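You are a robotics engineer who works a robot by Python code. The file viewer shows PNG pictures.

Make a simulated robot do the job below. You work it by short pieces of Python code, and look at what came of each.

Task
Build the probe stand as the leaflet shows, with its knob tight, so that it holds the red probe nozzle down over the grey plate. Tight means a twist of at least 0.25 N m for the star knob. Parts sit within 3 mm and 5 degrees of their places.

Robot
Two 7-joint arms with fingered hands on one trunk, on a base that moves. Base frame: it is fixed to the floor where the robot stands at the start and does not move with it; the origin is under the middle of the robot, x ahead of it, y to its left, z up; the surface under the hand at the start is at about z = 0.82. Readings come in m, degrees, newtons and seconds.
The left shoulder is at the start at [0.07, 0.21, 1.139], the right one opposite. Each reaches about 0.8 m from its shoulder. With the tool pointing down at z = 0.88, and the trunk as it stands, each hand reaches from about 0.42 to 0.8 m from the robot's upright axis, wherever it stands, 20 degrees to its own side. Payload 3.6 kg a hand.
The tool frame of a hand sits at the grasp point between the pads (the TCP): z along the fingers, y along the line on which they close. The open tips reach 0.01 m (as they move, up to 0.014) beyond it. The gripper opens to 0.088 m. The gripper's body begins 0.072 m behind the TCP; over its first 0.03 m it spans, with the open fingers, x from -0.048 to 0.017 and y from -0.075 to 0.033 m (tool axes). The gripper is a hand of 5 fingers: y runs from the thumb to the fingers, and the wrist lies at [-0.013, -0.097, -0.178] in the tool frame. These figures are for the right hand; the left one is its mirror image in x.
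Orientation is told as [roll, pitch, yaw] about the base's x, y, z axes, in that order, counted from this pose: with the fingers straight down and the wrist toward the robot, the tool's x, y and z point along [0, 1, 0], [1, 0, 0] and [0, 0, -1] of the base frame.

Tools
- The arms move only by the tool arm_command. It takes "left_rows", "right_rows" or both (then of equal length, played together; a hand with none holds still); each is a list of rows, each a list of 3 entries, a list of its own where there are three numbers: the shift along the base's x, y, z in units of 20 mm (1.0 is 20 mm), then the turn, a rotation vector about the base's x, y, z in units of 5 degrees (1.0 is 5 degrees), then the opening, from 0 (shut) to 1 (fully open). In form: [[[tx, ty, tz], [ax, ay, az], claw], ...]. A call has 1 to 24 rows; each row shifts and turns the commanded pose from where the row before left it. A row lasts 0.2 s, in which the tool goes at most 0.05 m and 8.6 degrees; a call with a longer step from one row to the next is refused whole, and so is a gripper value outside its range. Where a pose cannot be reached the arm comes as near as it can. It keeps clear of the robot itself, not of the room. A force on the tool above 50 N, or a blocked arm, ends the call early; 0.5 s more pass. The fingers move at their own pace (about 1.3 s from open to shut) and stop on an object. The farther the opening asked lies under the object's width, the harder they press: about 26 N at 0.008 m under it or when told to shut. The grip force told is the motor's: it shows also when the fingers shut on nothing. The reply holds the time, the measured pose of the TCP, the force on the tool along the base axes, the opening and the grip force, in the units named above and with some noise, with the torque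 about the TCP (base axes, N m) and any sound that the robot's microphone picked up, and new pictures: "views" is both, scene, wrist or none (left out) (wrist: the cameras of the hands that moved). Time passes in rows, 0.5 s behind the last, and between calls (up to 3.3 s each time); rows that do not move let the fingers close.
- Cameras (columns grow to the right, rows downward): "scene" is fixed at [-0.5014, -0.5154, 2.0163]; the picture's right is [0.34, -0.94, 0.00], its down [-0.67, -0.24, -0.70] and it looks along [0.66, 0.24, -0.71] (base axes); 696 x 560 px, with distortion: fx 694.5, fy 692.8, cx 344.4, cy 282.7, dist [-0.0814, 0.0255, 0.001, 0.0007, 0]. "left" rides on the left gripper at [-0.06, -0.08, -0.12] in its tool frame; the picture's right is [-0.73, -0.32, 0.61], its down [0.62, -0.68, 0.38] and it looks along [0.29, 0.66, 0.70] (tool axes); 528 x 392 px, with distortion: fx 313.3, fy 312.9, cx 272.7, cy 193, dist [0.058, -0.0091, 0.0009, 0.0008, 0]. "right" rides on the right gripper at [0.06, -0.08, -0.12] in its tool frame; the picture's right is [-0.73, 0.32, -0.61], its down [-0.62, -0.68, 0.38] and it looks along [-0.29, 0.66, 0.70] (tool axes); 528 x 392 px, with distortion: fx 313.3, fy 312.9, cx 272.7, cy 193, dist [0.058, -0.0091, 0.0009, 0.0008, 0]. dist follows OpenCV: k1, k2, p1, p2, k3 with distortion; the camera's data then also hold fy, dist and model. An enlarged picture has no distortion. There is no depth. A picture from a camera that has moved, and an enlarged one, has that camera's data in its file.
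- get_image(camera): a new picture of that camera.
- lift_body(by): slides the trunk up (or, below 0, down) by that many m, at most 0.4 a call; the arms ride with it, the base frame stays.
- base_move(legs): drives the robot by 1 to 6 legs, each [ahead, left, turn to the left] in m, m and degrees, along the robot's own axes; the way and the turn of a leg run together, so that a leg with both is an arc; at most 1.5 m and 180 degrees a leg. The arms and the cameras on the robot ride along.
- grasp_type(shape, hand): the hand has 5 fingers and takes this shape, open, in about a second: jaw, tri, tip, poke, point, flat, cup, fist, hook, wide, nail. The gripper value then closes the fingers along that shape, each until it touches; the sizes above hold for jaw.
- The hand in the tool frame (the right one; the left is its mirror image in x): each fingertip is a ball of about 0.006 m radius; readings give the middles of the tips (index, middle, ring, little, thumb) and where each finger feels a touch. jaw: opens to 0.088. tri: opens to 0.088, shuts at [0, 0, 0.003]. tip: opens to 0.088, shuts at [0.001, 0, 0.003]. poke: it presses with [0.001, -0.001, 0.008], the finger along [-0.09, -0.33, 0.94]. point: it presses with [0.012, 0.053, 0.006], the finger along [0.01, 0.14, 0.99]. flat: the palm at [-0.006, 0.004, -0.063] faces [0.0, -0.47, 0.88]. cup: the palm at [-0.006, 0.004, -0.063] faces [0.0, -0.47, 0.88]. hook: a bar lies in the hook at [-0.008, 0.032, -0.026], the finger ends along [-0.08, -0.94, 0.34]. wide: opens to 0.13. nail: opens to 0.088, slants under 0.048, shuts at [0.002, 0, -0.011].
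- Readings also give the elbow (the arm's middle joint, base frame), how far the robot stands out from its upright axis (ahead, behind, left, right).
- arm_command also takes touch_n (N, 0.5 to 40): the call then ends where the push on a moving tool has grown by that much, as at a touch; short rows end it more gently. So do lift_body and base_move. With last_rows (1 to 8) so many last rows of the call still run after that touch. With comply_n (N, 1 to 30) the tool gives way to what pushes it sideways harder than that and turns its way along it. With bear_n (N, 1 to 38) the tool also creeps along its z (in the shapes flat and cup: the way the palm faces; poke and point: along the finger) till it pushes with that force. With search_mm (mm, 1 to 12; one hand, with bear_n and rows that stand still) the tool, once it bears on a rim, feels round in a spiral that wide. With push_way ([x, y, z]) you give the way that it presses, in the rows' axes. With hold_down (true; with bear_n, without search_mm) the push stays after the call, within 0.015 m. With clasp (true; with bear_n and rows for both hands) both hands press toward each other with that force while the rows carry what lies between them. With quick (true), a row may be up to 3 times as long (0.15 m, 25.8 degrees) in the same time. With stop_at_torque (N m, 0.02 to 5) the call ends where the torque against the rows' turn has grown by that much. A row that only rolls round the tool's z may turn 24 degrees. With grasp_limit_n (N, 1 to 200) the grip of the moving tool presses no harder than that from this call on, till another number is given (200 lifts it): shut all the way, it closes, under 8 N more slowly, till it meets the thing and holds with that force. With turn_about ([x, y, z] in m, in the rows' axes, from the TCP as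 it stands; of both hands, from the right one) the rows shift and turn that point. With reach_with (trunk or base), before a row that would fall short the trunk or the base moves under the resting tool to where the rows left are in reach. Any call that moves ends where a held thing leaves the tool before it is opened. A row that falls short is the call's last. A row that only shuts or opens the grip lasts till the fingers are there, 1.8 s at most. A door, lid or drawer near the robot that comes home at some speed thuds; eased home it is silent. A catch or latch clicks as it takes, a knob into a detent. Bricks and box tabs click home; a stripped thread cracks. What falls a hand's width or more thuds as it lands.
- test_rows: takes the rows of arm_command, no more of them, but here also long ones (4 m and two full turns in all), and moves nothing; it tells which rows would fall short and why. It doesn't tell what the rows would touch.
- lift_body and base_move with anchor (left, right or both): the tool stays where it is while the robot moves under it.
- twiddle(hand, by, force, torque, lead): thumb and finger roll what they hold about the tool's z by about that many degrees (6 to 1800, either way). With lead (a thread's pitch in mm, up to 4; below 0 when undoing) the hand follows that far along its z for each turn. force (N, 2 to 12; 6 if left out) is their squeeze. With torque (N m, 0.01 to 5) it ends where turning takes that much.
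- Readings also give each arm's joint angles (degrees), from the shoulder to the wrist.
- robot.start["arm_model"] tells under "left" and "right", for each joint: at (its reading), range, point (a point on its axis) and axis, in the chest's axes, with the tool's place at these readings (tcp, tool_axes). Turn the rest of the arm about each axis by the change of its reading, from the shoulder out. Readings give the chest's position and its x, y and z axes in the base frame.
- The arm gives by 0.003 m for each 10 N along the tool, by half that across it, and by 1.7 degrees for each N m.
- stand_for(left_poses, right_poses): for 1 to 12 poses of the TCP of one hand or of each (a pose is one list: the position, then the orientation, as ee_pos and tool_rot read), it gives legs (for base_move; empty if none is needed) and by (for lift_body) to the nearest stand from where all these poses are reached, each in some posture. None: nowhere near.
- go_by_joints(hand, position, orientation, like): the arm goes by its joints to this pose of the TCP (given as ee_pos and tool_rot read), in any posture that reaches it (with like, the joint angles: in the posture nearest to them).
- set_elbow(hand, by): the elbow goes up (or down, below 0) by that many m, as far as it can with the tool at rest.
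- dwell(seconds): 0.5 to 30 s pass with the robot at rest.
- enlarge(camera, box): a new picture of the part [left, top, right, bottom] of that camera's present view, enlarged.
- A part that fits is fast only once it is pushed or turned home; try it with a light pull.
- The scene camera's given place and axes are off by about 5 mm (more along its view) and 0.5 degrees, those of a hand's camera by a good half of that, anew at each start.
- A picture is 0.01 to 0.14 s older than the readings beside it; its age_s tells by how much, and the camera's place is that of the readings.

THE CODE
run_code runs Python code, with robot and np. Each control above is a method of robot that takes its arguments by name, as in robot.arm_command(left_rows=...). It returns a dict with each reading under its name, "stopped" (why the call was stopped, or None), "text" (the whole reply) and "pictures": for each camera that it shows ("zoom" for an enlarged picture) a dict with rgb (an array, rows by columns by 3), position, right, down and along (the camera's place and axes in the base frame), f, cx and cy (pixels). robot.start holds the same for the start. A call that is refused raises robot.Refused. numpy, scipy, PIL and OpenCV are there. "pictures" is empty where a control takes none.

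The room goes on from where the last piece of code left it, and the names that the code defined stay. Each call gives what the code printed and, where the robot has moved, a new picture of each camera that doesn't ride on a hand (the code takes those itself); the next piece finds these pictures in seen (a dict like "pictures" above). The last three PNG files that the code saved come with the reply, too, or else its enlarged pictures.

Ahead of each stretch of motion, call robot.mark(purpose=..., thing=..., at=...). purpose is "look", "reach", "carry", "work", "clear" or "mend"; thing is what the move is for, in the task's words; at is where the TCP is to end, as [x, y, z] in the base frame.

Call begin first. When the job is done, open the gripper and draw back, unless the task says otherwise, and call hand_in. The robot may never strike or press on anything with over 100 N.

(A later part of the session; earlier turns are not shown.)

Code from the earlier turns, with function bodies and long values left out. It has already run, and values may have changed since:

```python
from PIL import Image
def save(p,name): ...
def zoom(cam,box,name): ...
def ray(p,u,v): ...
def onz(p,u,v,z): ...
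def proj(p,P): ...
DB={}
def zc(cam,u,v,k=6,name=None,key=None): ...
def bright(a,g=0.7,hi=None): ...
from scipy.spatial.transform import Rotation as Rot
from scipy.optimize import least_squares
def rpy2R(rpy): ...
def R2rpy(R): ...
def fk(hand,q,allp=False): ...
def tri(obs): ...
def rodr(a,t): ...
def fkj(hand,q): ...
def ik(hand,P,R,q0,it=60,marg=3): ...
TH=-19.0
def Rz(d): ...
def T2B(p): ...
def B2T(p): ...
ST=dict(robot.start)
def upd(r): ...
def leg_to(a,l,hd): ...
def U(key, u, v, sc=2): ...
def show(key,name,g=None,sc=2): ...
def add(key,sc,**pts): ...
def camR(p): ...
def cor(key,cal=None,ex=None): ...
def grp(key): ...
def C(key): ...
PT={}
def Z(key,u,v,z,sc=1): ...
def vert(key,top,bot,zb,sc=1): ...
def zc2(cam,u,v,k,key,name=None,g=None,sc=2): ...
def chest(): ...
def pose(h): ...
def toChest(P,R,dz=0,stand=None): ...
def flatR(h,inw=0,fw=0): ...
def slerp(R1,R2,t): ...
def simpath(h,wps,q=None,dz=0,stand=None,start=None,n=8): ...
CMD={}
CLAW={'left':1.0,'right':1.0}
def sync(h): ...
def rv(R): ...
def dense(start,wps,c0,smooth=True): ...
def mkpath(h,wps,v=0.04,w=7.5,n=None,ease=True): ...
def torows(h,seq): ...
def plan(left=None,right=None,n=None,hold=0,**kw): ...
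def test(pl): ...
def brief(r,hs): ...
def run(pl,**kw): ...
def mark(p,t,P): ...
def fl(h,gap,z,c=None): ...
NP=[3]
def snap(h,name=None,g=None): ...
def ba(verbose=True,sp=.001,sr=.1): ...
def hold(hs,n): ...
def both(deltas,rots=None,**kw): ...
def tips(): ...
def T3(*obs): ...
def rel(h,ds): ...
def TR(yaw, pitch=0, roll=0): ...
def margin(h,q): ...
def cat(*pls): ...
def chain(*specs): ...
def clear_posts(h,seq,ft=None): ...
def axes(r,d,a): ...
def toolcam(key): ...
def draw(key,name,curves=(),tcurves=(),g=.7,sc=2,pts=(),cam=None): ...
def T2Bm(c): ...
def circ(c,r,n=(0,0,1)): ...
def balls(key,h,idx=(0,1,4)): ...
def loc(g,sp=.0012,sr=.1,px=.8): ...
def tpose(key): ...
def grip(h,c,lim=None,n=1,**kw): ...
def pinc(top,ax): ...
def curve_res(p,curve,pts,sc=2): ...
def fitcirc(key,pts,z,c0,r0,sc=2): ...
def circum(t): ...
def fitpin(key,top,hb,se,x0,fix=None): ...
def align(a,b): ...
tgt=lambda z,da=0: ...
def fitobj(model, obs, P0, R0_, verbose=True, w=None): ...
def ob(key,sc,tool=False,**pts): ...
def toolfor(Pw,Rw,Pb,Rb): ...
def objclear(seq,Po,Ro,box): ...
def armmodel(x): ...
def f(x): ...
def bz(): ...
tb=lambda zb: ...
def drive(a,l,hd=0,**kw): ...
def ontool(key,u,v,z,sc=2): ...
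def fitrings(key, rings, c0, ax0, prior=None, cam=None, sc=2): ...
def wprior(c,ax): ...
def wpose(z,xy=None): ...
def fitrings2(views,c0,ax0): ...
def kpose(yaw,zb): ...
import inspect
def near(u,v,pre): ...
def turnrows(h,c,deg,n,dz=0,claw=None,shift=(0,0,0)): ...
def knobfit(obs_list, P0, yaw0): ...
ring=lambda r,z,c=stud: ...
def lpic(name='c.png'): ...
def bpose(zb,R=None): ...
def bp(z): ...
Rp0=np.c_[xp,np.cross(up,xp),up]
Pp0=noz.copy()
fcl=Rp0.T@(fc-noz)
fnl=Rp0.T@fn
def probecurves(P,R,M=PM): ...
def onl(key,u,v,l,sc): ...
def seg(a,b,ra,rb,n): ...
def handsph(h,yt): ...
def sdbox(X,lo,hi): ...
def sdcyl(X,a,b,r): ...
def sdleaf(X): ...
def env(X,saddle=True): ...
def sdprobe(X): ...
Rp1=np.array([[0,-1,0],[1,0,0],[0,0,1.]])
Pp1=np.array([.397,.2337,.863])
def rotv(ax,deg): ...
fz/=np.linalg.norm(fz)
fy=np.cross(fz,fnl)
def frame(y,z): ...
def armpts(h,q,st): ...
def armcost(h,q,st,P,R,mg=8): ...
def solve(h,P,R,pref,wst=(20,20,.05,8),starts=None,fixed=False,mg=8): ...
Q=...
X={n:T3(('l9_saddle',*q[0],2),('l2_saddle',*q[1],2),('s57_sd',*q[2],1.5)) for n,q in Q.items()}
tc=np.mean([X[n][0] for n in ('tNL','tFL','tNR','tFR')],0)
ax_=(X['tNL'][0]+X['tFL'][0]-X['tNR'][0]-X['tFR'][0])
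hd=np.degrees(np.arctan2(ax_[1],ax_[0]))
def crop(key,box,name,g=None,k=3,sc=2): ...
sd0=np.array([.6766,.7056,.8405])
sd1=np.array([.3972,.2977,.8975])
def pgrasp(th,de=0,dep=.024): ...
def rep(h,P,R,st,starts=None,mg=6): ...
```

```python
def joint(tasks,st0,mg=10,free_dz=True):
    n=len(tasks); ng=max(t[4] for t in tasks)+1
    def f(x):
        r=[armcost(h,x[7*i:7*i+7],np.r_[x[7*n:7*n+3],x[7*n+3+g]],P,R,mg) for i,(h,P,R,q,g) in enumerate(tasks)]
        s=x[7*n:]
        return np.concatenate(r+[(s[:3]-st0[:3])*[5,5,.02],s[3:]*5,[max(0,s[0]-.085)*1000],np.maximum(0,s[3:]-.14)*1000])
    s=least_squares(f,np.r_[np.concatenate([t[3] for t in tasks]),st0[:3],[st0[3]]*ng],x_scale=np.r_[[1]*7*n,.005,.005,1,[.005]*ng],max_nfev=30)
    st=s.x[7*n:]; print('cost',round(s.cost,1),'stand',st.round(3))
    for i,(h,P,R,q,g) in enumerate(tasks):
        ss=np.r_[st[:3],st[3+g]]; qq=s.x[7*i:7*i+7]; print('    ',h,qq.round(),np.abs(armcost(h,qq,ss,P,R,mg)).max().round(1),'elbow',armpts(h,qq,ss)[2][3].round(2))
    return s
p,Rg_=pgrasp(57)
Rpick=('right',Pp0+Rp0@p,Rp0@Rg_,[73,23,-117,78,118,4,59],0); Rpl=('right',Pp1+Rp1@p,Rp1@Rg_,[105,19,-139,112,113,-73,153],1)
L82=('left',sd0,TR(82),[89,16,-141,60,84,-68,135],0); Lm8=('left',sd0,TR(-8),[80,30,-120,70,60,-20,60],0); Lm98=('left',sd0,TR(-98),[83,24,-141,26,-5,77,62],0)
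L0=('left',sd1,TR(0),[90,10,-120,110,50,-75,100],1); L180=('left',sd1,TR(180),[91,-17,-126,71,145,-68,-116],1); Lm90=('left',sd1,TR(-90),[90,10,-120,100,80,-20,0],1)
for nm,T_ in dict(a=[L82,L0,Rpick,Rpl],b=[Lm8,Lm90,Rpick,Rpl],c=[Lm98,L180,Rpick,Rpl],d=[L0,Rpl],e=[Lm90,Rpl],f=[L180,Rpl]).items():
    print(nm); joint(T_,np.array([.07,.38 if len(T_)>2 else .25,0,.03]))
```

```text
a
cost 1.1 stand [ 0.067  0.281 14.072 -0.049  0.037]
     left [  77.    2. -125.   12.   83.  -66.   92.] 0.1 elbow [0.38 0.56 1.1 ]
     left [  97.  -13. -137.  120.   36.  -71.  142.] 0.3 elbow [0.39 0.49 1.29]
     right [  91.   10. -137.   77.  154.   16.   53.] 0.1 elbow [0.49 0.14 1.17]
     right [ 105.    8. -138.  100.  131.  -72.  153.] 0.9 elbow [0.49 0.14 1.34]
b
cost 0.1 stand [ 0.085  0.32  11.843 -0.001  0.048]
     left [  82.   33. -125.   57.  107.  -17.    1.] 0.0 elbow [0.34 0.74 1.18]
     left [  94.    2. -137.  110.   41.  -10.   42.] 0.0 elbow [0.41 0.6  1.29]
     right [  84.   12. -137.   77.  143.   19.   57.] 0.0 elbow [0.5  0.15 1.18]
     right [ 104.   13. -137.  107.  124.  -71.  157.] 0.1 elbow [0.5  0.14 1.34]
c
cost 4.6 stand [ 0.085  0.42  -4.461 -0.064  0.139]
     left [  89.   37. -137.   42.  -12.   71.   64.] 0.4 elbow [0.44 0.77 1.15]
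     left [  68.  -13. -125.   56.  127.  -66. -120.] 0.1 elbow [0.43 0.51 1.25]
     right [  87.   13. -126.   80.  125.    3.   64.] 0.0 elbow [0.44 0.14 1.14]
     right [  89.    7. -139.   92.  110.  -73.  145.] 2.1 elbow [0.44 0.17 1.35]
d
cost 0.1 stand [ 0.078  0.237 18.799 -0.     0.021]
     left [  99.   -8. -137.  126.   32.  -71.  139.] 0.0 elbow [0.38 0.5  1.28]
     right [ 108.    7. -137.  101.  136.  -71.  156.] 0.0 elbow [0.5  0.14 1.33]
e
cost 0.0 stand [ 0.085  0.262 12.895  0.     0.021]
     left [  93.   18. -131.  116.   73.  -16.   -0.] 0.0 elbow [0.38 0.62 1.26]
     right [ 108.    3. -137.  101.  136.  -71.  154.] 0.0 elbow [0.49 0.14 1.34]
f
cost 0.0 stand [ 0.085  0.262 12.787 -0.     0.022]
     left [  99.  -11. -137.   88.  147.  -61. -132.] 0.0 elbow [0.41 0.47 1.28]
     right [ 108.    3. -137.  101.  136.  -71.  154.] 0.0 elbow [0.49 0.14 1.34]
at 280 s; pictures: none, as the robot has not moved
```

```python
STD=np.array([.085,.32,12.])
def curst():
    x,y,h=ST['robot x, y, heading']; b=B2T([x,y,0]); return np.array([b[0],b[1],h-TH])
def emul(P,R,st,dz=0):
    c=curst(); Q=Rz(c[2]-st[2]); return np.array([c[0],c[1],0])+Q@(np.array(P)-[st[0],st[1],dz]),Q@R
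def tst(h,poses,st=None,dz=0):
    seq=[(*(emul(P,R,st,dz) if st is not None else (np.array(P),R)),CLAW[h]) for P,R in poses]
    r=robot.test_rows(**{h+'_rows':torows(h,seq)}); print(r['text'].split('\n'+h+' fingertips')[0]); return r
print(curst())
for th in (50,57,62):
  p,Rg_=pgrasp(th); A=(Pp0+Rp0@p,Rp0@Rg_); Bp=(Pp1+Rp1@p,Rp1@Rg_)
  for dz in (0,.05,.1):
    print('th',th,'dz',dz)
    tst('right',[(np.array([.52,.12,.98]),TR(70)),(A[0]-.05*A[1][:,2],A[1]),A,(A[0]+[0,0,.08],A[1]),((A[0]+Bp[0])/2+[0,0,.12],slerp(A[1],Bp[1],.5)),(Bp[0]+[0,0,.05],Bp[1]),Bp,(Bp[0]-.04*Bp[1][:,2],Bp[1])],STD,dz)
tst('left',[(sd0+[0,.023,.08],TR(-8)),(sd0+[0,.023,0],TR(-8)),(sd0+[0,.023,.1],TR(-8)),(sd1+[.023,0,.05],TR(-90)),(sd1+[.023,0,0],TR(-90))],STD,0)
tst('left',[(sd0+[0,.023,.08],TR(-8)),(sd0+[0,.023,0],TR(-8)),(sd0+[0,.023,.1],TR(-8)),(sd1+[.023,0,.05],TR(-90)),(sd1+[.023,0,0],TR(-90))],STD,0.05)
```

```text
[-0.0707  0.2738 -0.3   ]
th 50 dz 0
every row is in reach
th 50 dz 0.05
every row is in reach
th 50 dz 0.1
every row is in reach
th 57 dz 0
every row is in reach
th 57 dz 0.05
right hand would fall short: row 5, 6, 7, 8 (row 5: joint 3, 5 at its end (1 is at the shoulder); short by 0.144 m and 43.0 degrees; another posture of the arm reaches the last pose; with reach_with the robot looks for a place from which the rows are in reach)
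th 57 dz 0.1
right hand would fall short: row 5, 6, 7, 8 (row 5: joint 3, 5 at its end (1 is at the shoulder); short by 0.134 m and 40.0 degrees; another posture of the arm reaches the last pose; with reach_with the robot looks for a place from which the rows are in reach)
th 62 dz 0
right hand would fall short: row 5, 6, 7, 8 (row 5: joint 3, 5 at its end (1 is at the shoulder); short by 0.143 m and 42.0 degrees; another posture of the arm reaches the last pose; with reach_with the robot looks for a place from which the rows are in reach)
th 62 dz 0.05
right hand would fall short: row 5, 6, 7, 8 (row 5: joint 3, 5 at its end (1 is at the shoulder); short by 0.135 m and 40.0 degrees; another posture of the arm reaches the last pose; with reach_with the robot looks for a place from which the rows are in reach)
th 62 dz 0.1
right hand would fall short: row 5, 6, 7, 8 (row 5: joint 3, 5 at its end (1 is at the shoulder); short by 0.125 m and 38.0 degrees; another posture of the arm reaches the last pose; with reach_with the robot looks for a place from which the rows are in reach)
left hand would fall short: row 4, 5 (row 4: the arm would meet the other arm; short by 0.126 m and 21.0 degrees; the last pose is in reach with the trunk moved by 0.1 m; with reach_with the robot looks for a place from which the rows are in reach)
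left hand would fall short: row 4, 5 (row 4: the arm would meet the other arm; short by 0.095 m and 16.0 degrees; the last pose is in reach with the trunk moved by 0.05 m; with reach_with the robot looks for a place from which the rows are in reach)
at 280 s; pictures: scene
```

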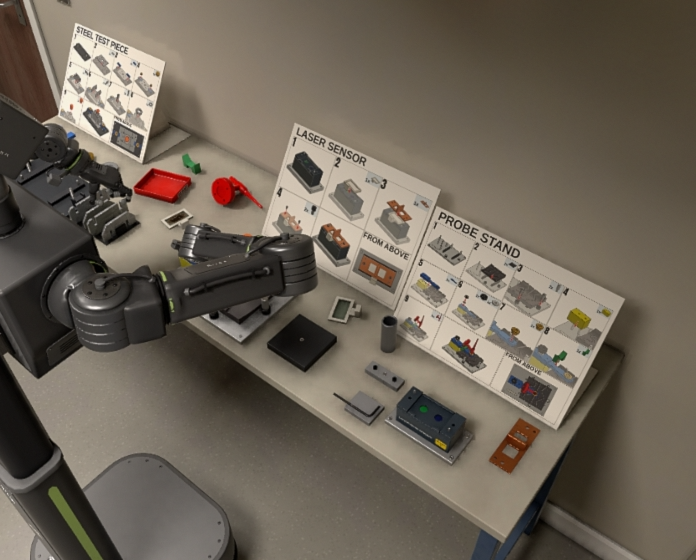

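```python
def ppath(th,extra=0):
    p,Rg_=pgrasp(th); A=(Pp0+Rp0@p,Rp0@Rg_); Bp=(Pp1+Rp1@p,Rp1@Rg_)
    return [(np.array([.52,.12,.98]),TR(70)),(A[0]-.05*A[1][:,2],A[1]),A,(A[0]+[0,0,.08],A[1]),((A[0]+Bp[0])/2+[0,0,.12],slerp(A[1],Bp[1],.5)),(Bp[0]+[0,0,.05],Bp[1]),Bp,(Bp[0]-.04*Bp[1][:,2],Bp[1])]
import io,contextlib
def quiet(f,*a,**k):
    b=io.StringIO()
    with contextlib.redirect_stdout(b): r=f(*a,**k)
    return r,b.getvalue().strip()
for st in ([.085,.32,12],[.07,.32,12],[.085,.32,8],[.085,.34,10],[.085,.30,14],[.06,.33,10]):
    for th in (45,50,54):
        print(st,th,[quiet(tst,'right',ppath(th),np.array(st),dz)[1][:110].replace('every row is in reach','ok').replace('right hand would fall short: ','') for dz in (0,.04)])
r=tst('right',ppath(50),STD,0); print({k:v for k,v in r.items() if k!='text'})
```

```text
[0.085, 0.32, 12] 45 ['ok', 'ok']
[0.085, 0.32, 12] 50 ['ok', 'ok']
[0.085, 0.32, 12] 54 ['ok', 'ok']
[0.07, 0.32, 12] 45 ['row 8 (row 8: joint 3, 6 at its end (1 is at the shoulder); short by 0.009 m and ', 'ok']
[0.07, 0.32, 12] 50 ['ok', 'ok']
[0.07, 0.32, 12] 54 ['ok', 'row 5, 6, 7, 8 (row 5: joint 3, 5 at its end (1 is at the shoulder); short by 0.1']
[0.085, 0.32, 8] 45 ['ok', 'ok']
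[0.085, 0.32, 8] 50 ['ok', 'ok']
[0.085, 0.32, 8] 54 ['ok', 'ok']
[0.085, 0.34, 10] 45 ['ok', 'ok']
[0.085, 0.34, 10] 50 ['ok', 'ok']
[0.085, 0.34, 10] 54 ['ok', 'row 5, 6, 7, 8 (row 5: joint 3, 5 at its end (1 is at the shoulder); short by 0.1']
[0.085, 0.3, 14] 45 ['ok', 'ok']
[0.085, 0.3, 14] 50 ['ok', 'ok']
[0.085, 0.3, 14] 54 ['ok', 'ok']
[0.06, 0.33, 10] 45 ['row 8 (row 8: joint 3, 6 at its end (1 is at the shoulder); short by 0.021 m and ', 'row 8 (row 8: joint 3, 6 at its end (1 is at the shoulder); short by 0.006 m and ']
[0.06, 0.33, 10] 50 ['ok', 'row 5, 6, 7, 8 (row 5: joint 3, 5 at its end (1 is at the shoulder); short by 0.1']
[0.06, 0.33, 10] 54 ['row 5, 6, 7, 8 (row 5: joint 3, 5 at its end (1 is at the shoulder); short by 0.1', 'row 5, 6, 7, 8 (row 5: joint 3, 5 at its end (1 is at the shoulder); short by 0.1']
every row is in reach
{'stopped': None, 'every row is in reach': '', 'right fingertips at the last pose, as now bent (base frame)': [[0.305, 0.055, 0.97], [0.293, 0.059, 0.98], [0.32, 0.052, 1.037], [0.316, 0.053, 1.046], [0.32, 0.089, 0.985]], 'pictures': {}}
at 280 s; pictures: scene
```

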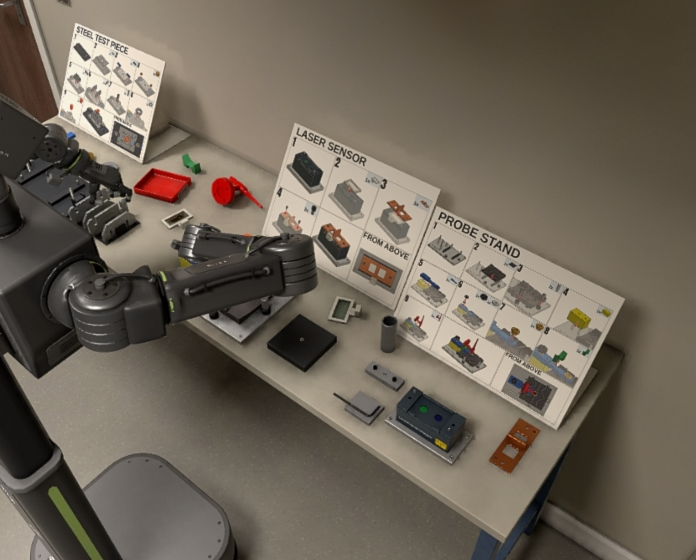

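```python
STD=np.array([.085,.32,10.])
Pw_,Rw_=emul([.52,.12,.98],TR(68),STD); print(Pw_)
P,R=CMD['right']
mark('clear','yellow bush',Pw_)
CLAW['right']=.5
r=run(hold(['right'],1))
pl=plan(right=[(P+[0,-.002,.025],R,.5),(np.array([.385,.17,.965]),TR(18),.45),(Pw_,Rw_,.38)],v=.046,w=8.3)
test(pl); r=run(pl)
NP[0]+=1; k=snap('right','a.png',.8); print(NP)
u,v=proj(DB[k],T2B(np.array([.397,.25,.89])))[0]; zc2('right',u,v,5,f'r{NP[0]}_a','b.png',.8)
u,v=proj(robot.get_image(camera='scene')['pictures']['scene'],T2B(np.array([.4,.26,.88])))[0]; zc2('scene',u,v,6,f's{NP[0]}_a','c.png',.8,1.5)
```

```text
[ 0.3215 -0.0008  0.98  ]
t 281.6 stopped: None
   | left_mean force: [-0.15, 0.05, -0.04]
   | right_mean force: [-0.05, -0.04, 0.02]
   | right joints allow a turn about the tool's z of: [110.0, -60.0]
 right P [0.3989 0.2343 0.8967] dP [0.1 0.1 0.1] dR [ 0.  -0.   0.1] F [ 0.1 -0.5 -0.3] M [0.   0.02 0.02] op 0.0437 gf 0.0 q [83, 26, -115, 115, 32, -72, 103]
9 rows: every row is in reach
right fingertips at the last pose, as now bent (base frame): [[0.321, -0.082, 0.976], [0.331, -0.094, 0.975], [0.313, -0.126, 1.027], [0.318, -0.134, 1.032], [0.281, -0.123, 0.977]]
t 284.7 stopped: None
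   | right joints allow a turn about the tool's z of: [80.0, -110.0]
 right P [ 0.3221 -0.0005  0.9791] dP [ 0.6  0.3 -0.9] dR [-0.1 -0.1  0.1] F [ 0.4 -0.2  0.8] M [-0.02 -0.03  0.03] op 0.0338 gf 0.0 q [110, 87, -126, 126, 98, -42, -28]
[58]
at 285 s; pictures: scene, a.png, b.png, c.png
```

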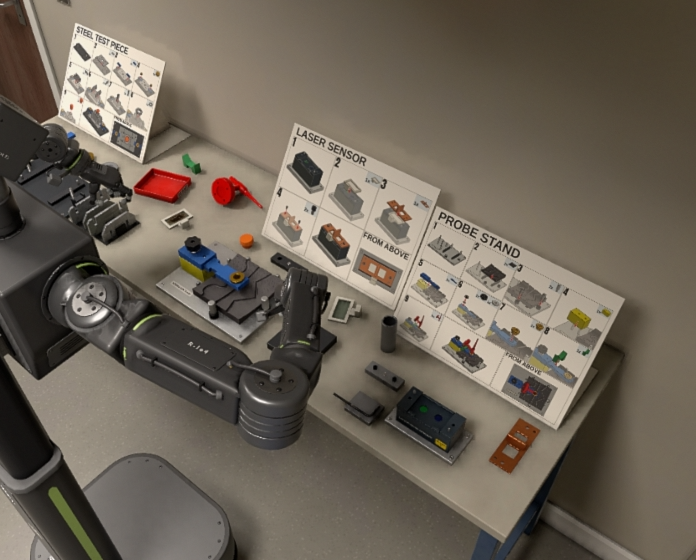

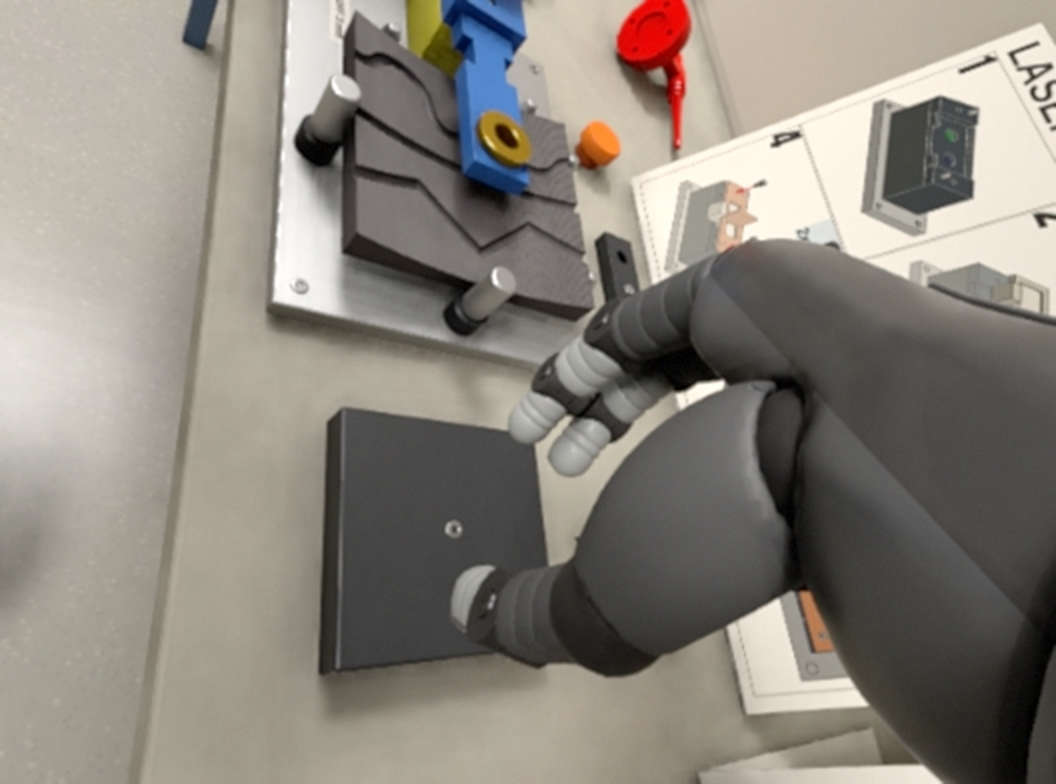

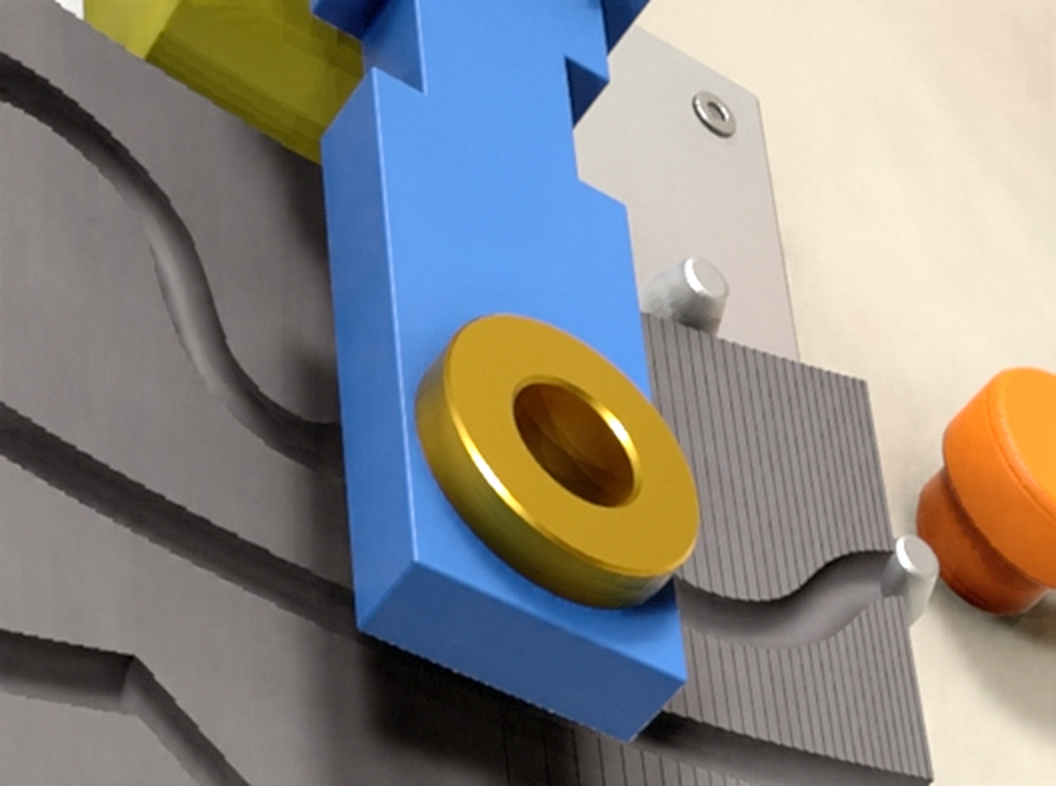

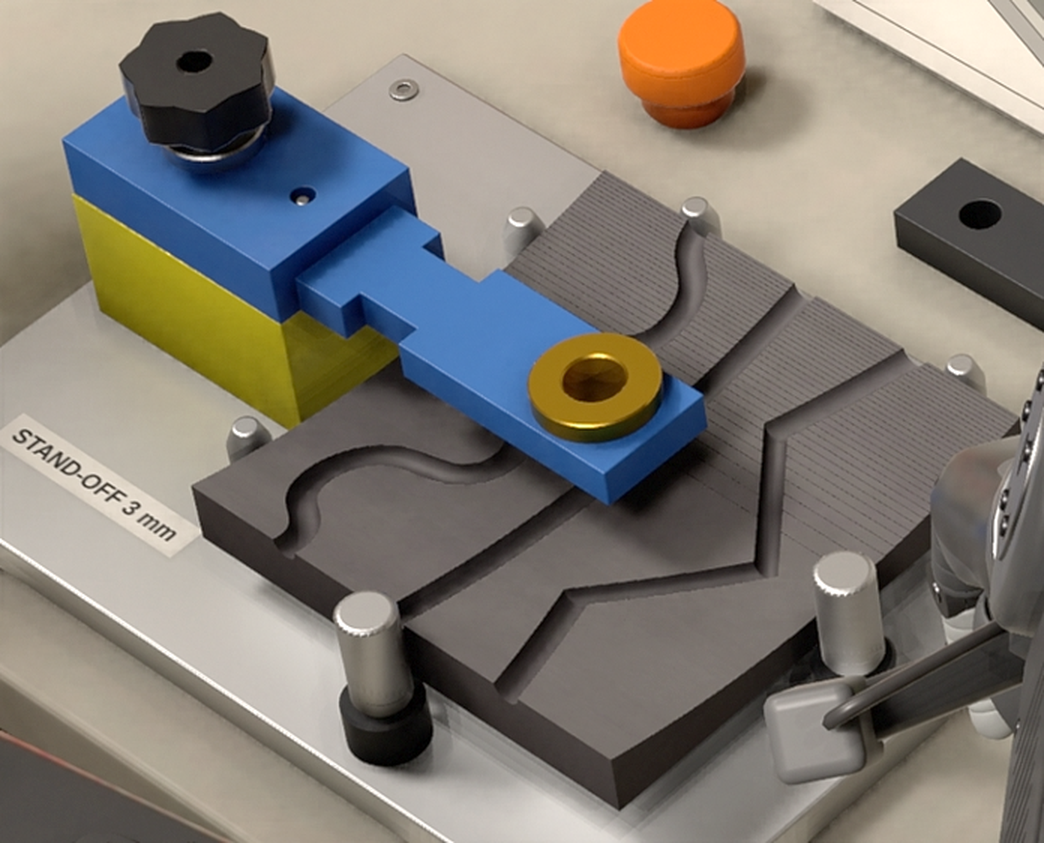

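```python
add('r58_a',2,bushC=(576,441),aeR=(416,558),aeL=(686,680),anFR=(372,68),aiFR=(427,93),anNL=(610,80),aiFL=(580,180),anFL=(627,205),pL2=(705,277),pB1=(914,555),sFL=(714,114))
add('s58_a',1.5,bushC=(595,376),aeR=(606,474),aeL=(705,396),anFR=(400,344),anFL=(500,269),anNL=(440,233),anNR=(343,309),aiNR=(361,293),aiFR=(417,329),aiFL=(481,285),post=(302,199),pL1=(244,425),pL2=(520,215),pB1=(695,205),pB2=(960,362),sFL=(404,90),ahFL=(410,167),ahFR=(270,269))
add('r56_b',2,ahFL=(605,44),ahFR=(96,394),anNL=(688,285),aiNL=(638,328),aiFL=(835,499),anFL=(884,454),anNR=(375,550),aiNR=(446,490),aiFR=(674,675),anFR=(617,738))
add('l56_a',2,ahFR=(593,391),anNR=(599,321),aiNR=(523,343),aiFR=(574,151),anFR=(651,123),anFL=(280,259),aiFL=(345,235),aiNL=(293,419),anNL=(223,439))
PT.pop('aNR',None)
ba(['bushC','aeR','aeL','anFR','anFL','anNL','anNR','aiNR','aiNL','aiFR','aiFL','ahFL','ahFR','stud','post'])
tst('left',[(sd0+[0,.023,.08],TR(-8)),(sd0+[0,.023,0],TR(-8)),(sd0+[0,.023,.1],TR(-8)),(sd1+[.023,0,.05],TR(-90)),(sd1+[.023,0,0],TR(-90))],STD,0)
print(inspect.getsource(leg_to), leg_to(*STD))
```

```text
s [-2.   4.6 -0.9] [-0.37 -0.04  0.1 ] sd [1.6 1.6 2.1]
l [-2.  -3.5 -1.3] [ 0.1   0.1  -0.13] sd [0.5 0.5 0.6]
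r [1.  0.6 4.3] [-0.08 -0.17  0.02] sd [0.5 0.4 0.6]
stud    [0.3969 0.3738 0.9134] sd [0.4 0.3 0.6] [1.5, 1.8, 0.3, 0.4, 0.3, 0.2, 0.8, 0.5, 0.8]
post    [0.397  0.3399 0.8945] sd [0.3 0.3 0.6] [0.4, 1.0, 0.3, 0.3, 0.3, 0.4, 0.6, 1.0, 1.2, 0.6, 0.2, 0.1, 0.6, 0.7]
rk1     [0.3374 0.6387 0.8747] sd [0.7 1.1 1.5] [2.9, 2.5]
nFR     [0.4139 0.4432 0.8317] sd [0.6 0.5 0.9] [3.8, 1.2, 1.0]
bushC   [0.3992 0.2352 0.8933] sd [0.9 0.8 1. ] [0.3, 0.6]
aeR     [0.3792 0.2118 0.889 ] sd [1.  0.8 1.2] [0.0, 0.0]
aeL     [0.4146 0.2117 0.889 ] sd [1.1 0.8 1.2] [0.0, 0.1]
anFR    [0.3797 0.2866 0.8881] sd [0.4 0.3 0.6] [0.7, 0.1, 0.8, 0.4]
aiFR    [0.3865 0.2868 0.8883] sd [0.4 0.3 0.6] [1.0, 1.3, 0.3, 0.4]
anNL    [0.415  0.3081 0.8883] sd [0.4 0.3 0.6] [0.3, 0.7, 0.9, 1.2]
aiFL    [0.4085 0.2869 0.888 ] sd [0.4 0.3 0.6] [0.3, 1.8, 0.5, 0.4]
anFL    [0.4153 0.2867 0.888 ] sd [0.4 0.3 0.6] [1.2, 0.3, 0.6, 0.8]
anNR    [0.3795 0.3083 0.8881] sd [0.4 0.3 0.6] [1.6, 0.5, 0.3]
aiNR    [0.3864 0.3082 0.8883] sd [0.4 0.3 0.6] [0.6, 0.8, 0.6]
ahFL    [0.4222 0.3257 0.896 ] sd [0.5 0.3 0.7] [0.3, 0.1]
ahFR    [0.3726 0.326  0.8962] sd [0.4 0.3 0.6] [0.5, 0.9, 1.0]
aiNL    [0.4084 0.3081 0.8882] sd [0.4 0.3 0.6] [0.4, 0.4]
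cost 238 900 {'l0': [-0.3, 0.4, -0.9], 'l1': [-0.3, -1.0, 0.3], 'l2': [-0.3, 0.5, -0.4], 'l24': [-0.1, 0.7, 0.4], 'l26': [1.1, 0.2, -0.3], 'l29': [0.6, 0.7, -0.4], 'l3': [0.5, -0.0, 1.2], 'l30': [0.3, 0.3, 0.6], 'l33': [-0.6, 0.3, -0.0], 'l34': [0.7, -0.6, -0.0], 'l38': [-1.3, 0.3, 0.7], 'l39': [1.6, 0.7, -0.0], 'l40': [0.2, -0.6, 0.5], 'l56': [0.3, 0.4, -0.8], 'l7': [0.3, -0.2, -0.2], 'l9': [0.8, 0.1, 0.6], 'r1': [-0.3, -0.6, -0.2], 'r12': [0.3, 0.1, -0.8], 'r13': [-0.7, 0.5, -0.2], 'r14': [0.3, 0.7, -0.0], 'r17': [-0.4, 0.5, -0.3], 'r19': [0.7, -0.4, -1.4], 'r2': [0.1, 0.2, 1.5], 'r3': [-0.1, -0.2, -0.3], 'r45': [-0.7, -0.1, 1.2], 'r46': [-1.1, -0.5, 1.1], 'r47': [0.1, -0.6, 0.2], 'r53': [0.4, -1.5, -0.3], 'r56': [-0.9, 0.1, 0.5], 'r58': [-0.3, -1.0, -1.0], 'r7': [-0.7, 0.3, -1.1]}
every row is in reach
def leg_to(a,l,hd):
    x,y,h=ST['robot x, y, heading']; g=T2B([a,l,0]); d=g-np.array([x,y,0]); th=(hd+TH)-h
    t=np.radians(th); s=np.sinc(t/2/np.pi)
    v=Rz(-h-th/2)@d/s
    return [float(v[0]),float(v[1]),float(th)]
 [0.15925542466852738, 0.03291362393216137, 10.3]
at 285 s; pictures: scene
```

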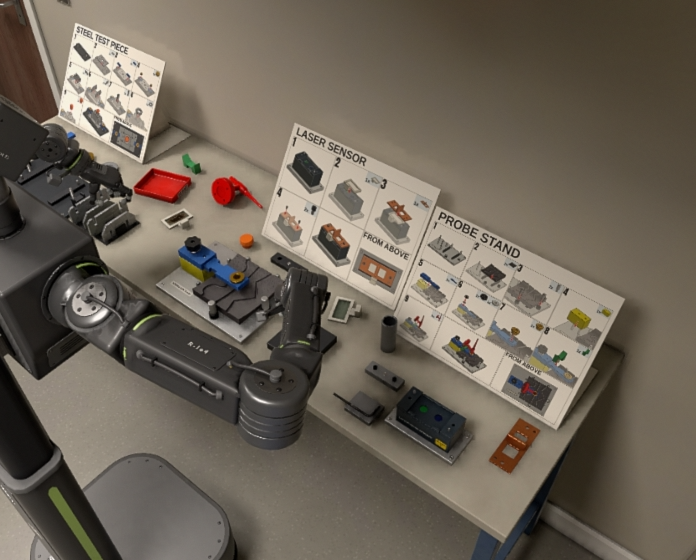

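```python
Rs0=Rz(81.86); Ps0=np.array([.6766,.7056,.853])
gs=np.array([.0225,0,-.0145])
Pgs=Ps0+Rs0@gs; Rgs=TR(-8.14)
mark('reach','green saddle',Pgs)
r=drive(*STD)
r=upd(robot.grasp_type(shape='tip',hand='left')); CLAW['left']=1.
pl=plan(left=[(np.array([.62,.715,.945]),TR(-14),.6),(Pgs+[-.002,0,.045],Rgs,.45)],v=.045)
test(pl)
r=run(pl); print(ST['left_fingertips'])
NP[0]+=1; k=snap('left','a.png',.8); print(NP)
u,v=proj(DB[k],T2B(Ps0+[0,0,-.01]))[0]; zc2('left',u,v,3,f'l{NP[0]}_a','b.png',.8)
snap('right','c.png',.8)
```

```text
t 286.9 stopped: None
 left P [0.4245 0.6754 0.9816] dP [0. 0. 0.] dR [0. 0. 0.] F [ 0.4 -0.4 -0.1] M [-0.03  0.01  0.  ] op 0.0402 gf 0.0 q [108, 91, -124, 127, 87, -41, -11]
 right P [0.5177 0.1224 0.9802] dP [0. 0. 0.] dR [0. 0. 0.] F [-0.9 -0.4 -0.9] M [-0.03 -0.02  0.02] op 0.0338 gf 0.0 q [110, 88, -126, 126, 98, -42, -28]
robot [0.0878 0.3235 0.    ] 10.1
8 rows: every row is in reach
left fingertips at the last pose, as now bent (base frame): [[0.921, 0.446, 0.881], [0.879, 0.476, 0.923], [0.882, 0.489, 0.929], [0.886, 0.499, 0.935], [0.833, 0.491, 0.882]]
t 290.0 stopped: None
   | left joints allow a turn about the tool's z of: [0.0, 0.0]
 left P [0.6774 0.7283 0.8833] dP [-0.4  0.4 -0.2] dR [-0.2  0.2  0.2] F [ 0.  -0.6  0.2] M [-0.01  0.02 -0.01] op 0.0383 gf 0.1 q [82, 42, -113, 62, 97, -25, 2]
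[[0.0001, 0.0226, 0.0032], [0.0072, -0.0037, -0.0395], [0.0207, -0.0063, -0.0465], [0.0311, -0.0075, -0.0524], [0.0004, -0.0256, 0.0019]]
[59]
at 290 s; pictures: scene, a.png, b.png, c.png
```

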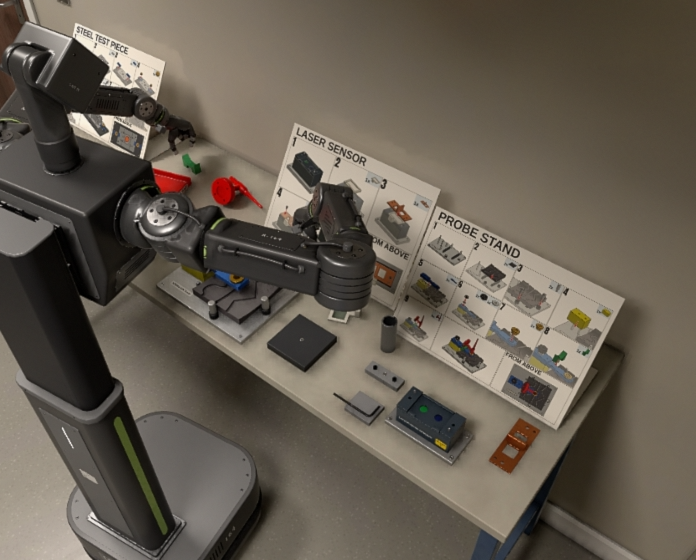

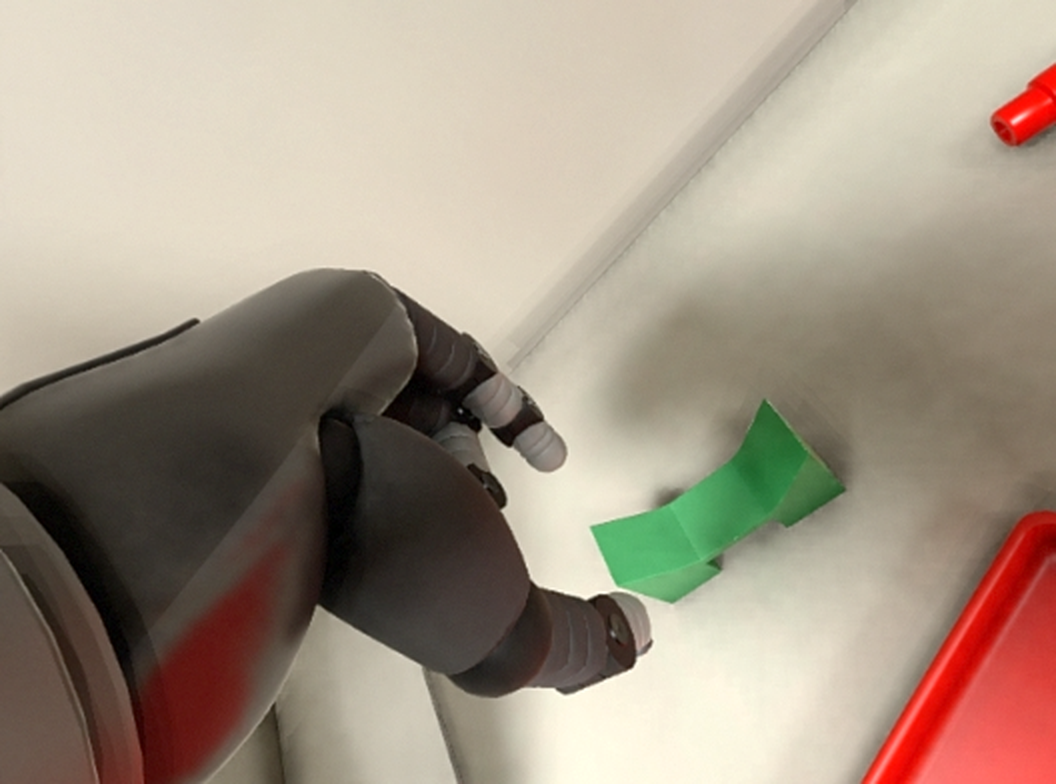

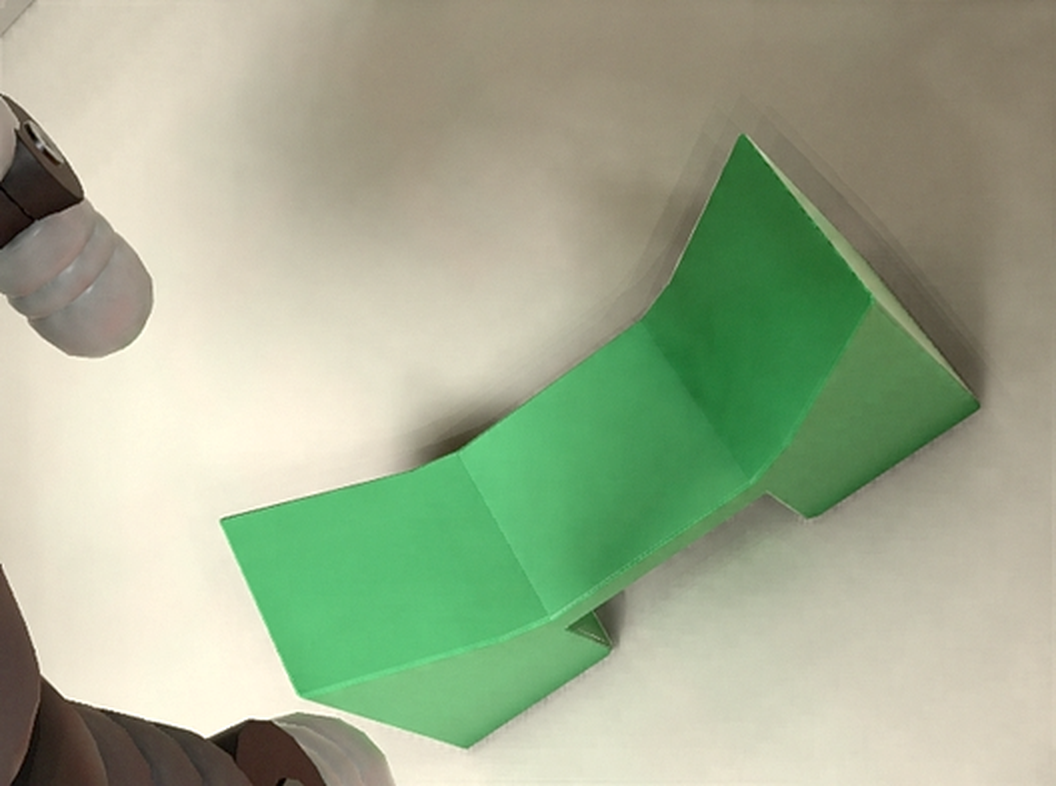

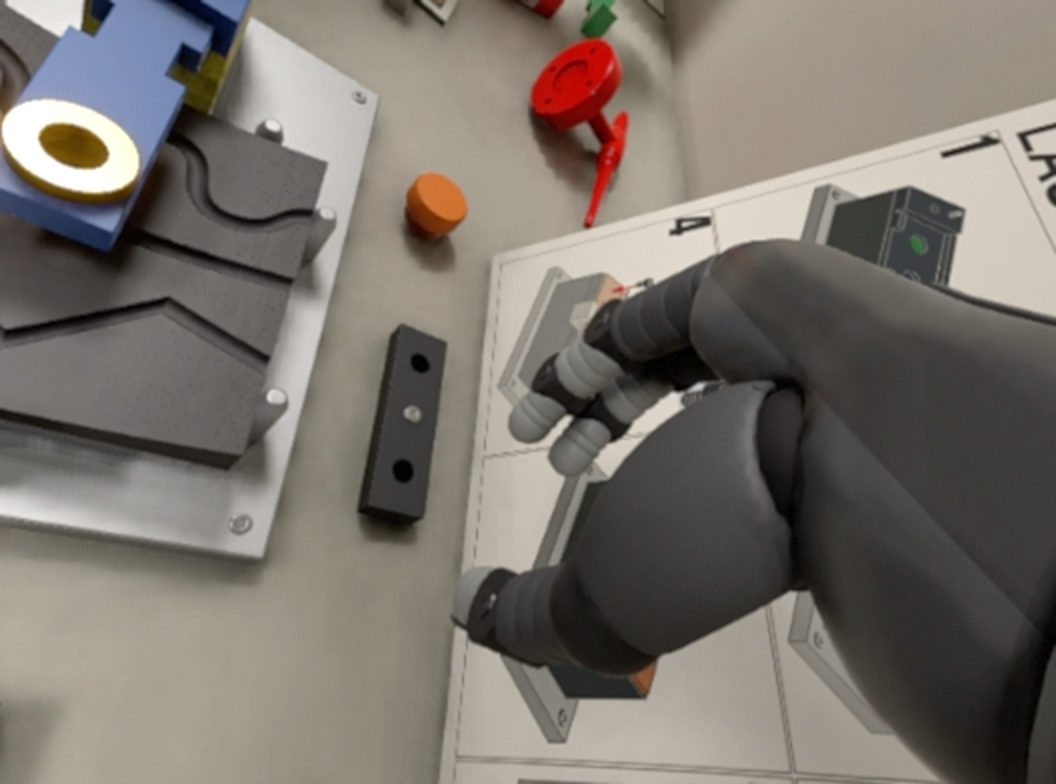

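```python
SD={}
for nm,(x,z) in dict(t=(.0308,0),b=(.0308,-.0322),g=(.012,-.0322),s=(.012,-.021),v=(.0108,-.017)).items():
    for e,sx in (('L',1),('R',-1)):
        for f_,sy in (('N',1),('F',-1)): SD[nm+f_+e]=[sx*x,sy*.0096,z]
o=ob('l59_a',2,tFL=(220,520),tNL=(300,696),tFR=(744,134),tNR=(872,298),bNL=(467,749),bNR=(981,406),gNL=(611,650),gNR=(810,519),sNL=(566,627),sNR=(767,492),vFL=(458,451),vFR=(640,320))
Ps,Rs=fitobj(SD,o,Ps0,Rs0); print(Ps,np.degrees(Rot.from_matrix(Rs).as_rotvec()))
Ps2,Rs2=fitobj(SD,o+ob('s57_sd',1.5,tNL=(374,191),tFL=(474,142),tNR=(594,358),tFR=(694,307),bNR=(626,524),bFR=(725,473),bNL=(408,358)),Ps0,Rs0); print(Ps2,np.degrees(Rot.from_matrix(Rs2).as_rotvec()))
```

```text
res [0.9 0.8 0.4 0.1 2.  0.3 0.1 1.5 1.9 2.6 2.6 2.9]
[0.6745 0.7053 0.853 ] [ 0.2465  0.4645 81.9149]
res [1.2 2.5 2.5 3.2 3.2 3.  1.9 3.1 2.5 4.  2.9 2.6 4.9 5.7 4.4 5.1 5.1 5.7 5.1]
[0.675  0.7052 0.8529] [ 0.3726  0.455  82.099 ]
at 290 s; pictures: none, as the robot has not moved
```

```python
sync('left')
Pgs=Ps+Rs0@gs+[0,0,.0027]+Rgs@np.array([0,.0007,0]); print(Pgs)
mark('reach','green saddle',Pgs)
r=run(plan(left=[(Pgs,Rgs,CLAW['left'])],v=.018))
r=grip('left',0.,lim=22)
NP[0]+=1; k=snap('left'); zc2('left',325,235,2.5,f'l{NP[0]}_a','a.png',.8); print(NP)
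```

```text
[0.6784 0.7275 0.8412]
t 291.2 stopped: None
   | left joints allow a turn about the tool's z of: [0.0, 0.0]
 left P [0.68   0.7275 0.8408] dP [ 1.6  0.  -0.4] dR [ 0.2 -0.2  0.1] F [ 0.1 -0.8 -0.7] M [ 0.01 -0.01  0.  ] op 0.0395 gf 0.1 q [76, 38, -112, 55, 102, -21, -5]
t 292.8 stopped: None
   | left_mean force: [-0.04, -0.15, 0.02]
   | left_touch: [[-0.0021, 0.0106, 0.0033], -, -, -, [0.0, -0.0091, 0.0023]]
   | right_mean force: [-0.05, -0.03, -0.08]
   | left joints allow a turn about the tool's z of: [0.0, 0.0]
 left P [0.68   0.7275 0.8406] dP [ 1.6  0.  -0.6] dR [ 0.2 -0.1  0. ] F [-0.2  0.5 -0.9] M [0.02 0.01 0.02] op 0.0168 gf 22.4 q [76, 38, -112, 55, 102, -21, -5]
[[-0.0013, 0.0132, 0.003], [0.0067, -0.0031, -0.0423], [0.0208, -0.0062, -0.0493], [0.0299, -0.0075, -0.0537], [0.0002, -0.0125, 0.0017]]
[60]
at 293 s; pictures: scene, a.png
```

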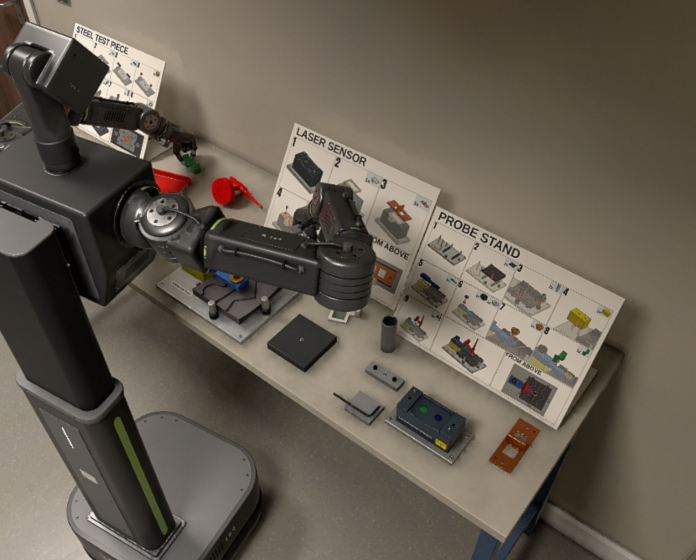

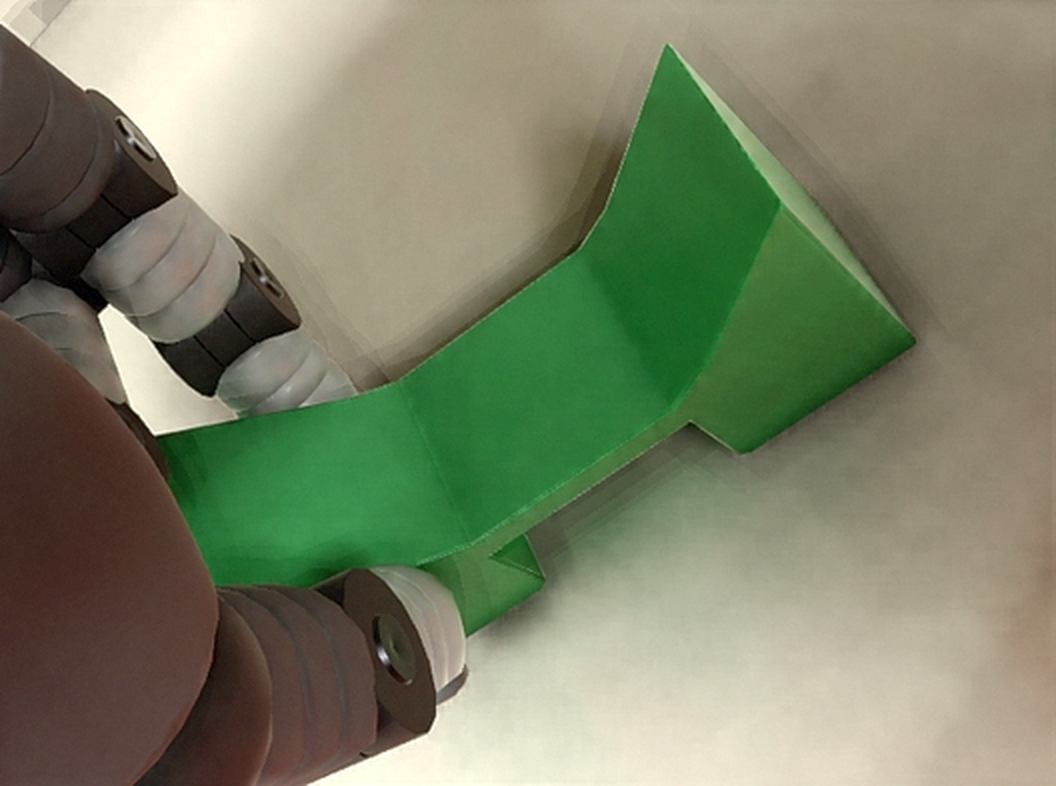

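```python
o=ob('l60_a',2,True,tFR=(668,43),tNR=(782,204),bNR=(916,342),gNL=(545,579),gNR=(742,454),sNL=(489,555),sNR=(692,421),vFL=(399,380),vFR=(578,249),vNL=(470,543))
P,R=pose('left'); Pst,Rst=fitobj(SD,o,R.T@(Ps-P),R.T@Rs0); print(Pst,Rst.round(3))
neck=np.array([.3974,.2975,.8882])
Rs1=Rz(.2)
def spose(dz): return toolfor(neck+[0,0,.021+dz],Rs1,Pst,Rst)
mark('carry','green saddle',spose(0)[0])
P,R=CMD['left']
r=run(plan(left=[(P+[0,0,.012],R,0.),(P+[-.006,-.004,.035],R,0.)],v=.02))
NP[0]+=1; zc2('left',325,235,2.5,f'l{NP[0]}_a','a.png',.8); print(NP)
```

```text
res [0.4 0.8 0.9 2.1 1.4 2.4 1.8 1.9 2.7 1.9]
[-0.0234 -0.0011 -0.0146] [[ 0.999  0.042  0.   ]
 [ 0.042 -0.999  0.007]
 [ 0.001 -0.007 -1.   ]]
t 294.2 stopped: None
   | left_touch: [[0.0003, 0.0114, 0.0031], -, -, -, [0.0004, -0.0086, 0.0015]]
   | left joints allow a turn about the tool's z of: [0.0, 0.0]
 left P [0.6736 0.7233 0.8764] dP [ 1.2 -0.2  0.2] dR [ 0.3 -0.1  0.1] F [ 0.6  0.5 -0.1] M [ 0.03 -0.01 -0.05] op 0.0146 gf 21.8 q [83, 42, -116, 64, 95, -23, 6]
[61]
at 294 s; pictures: scene, a.png
```

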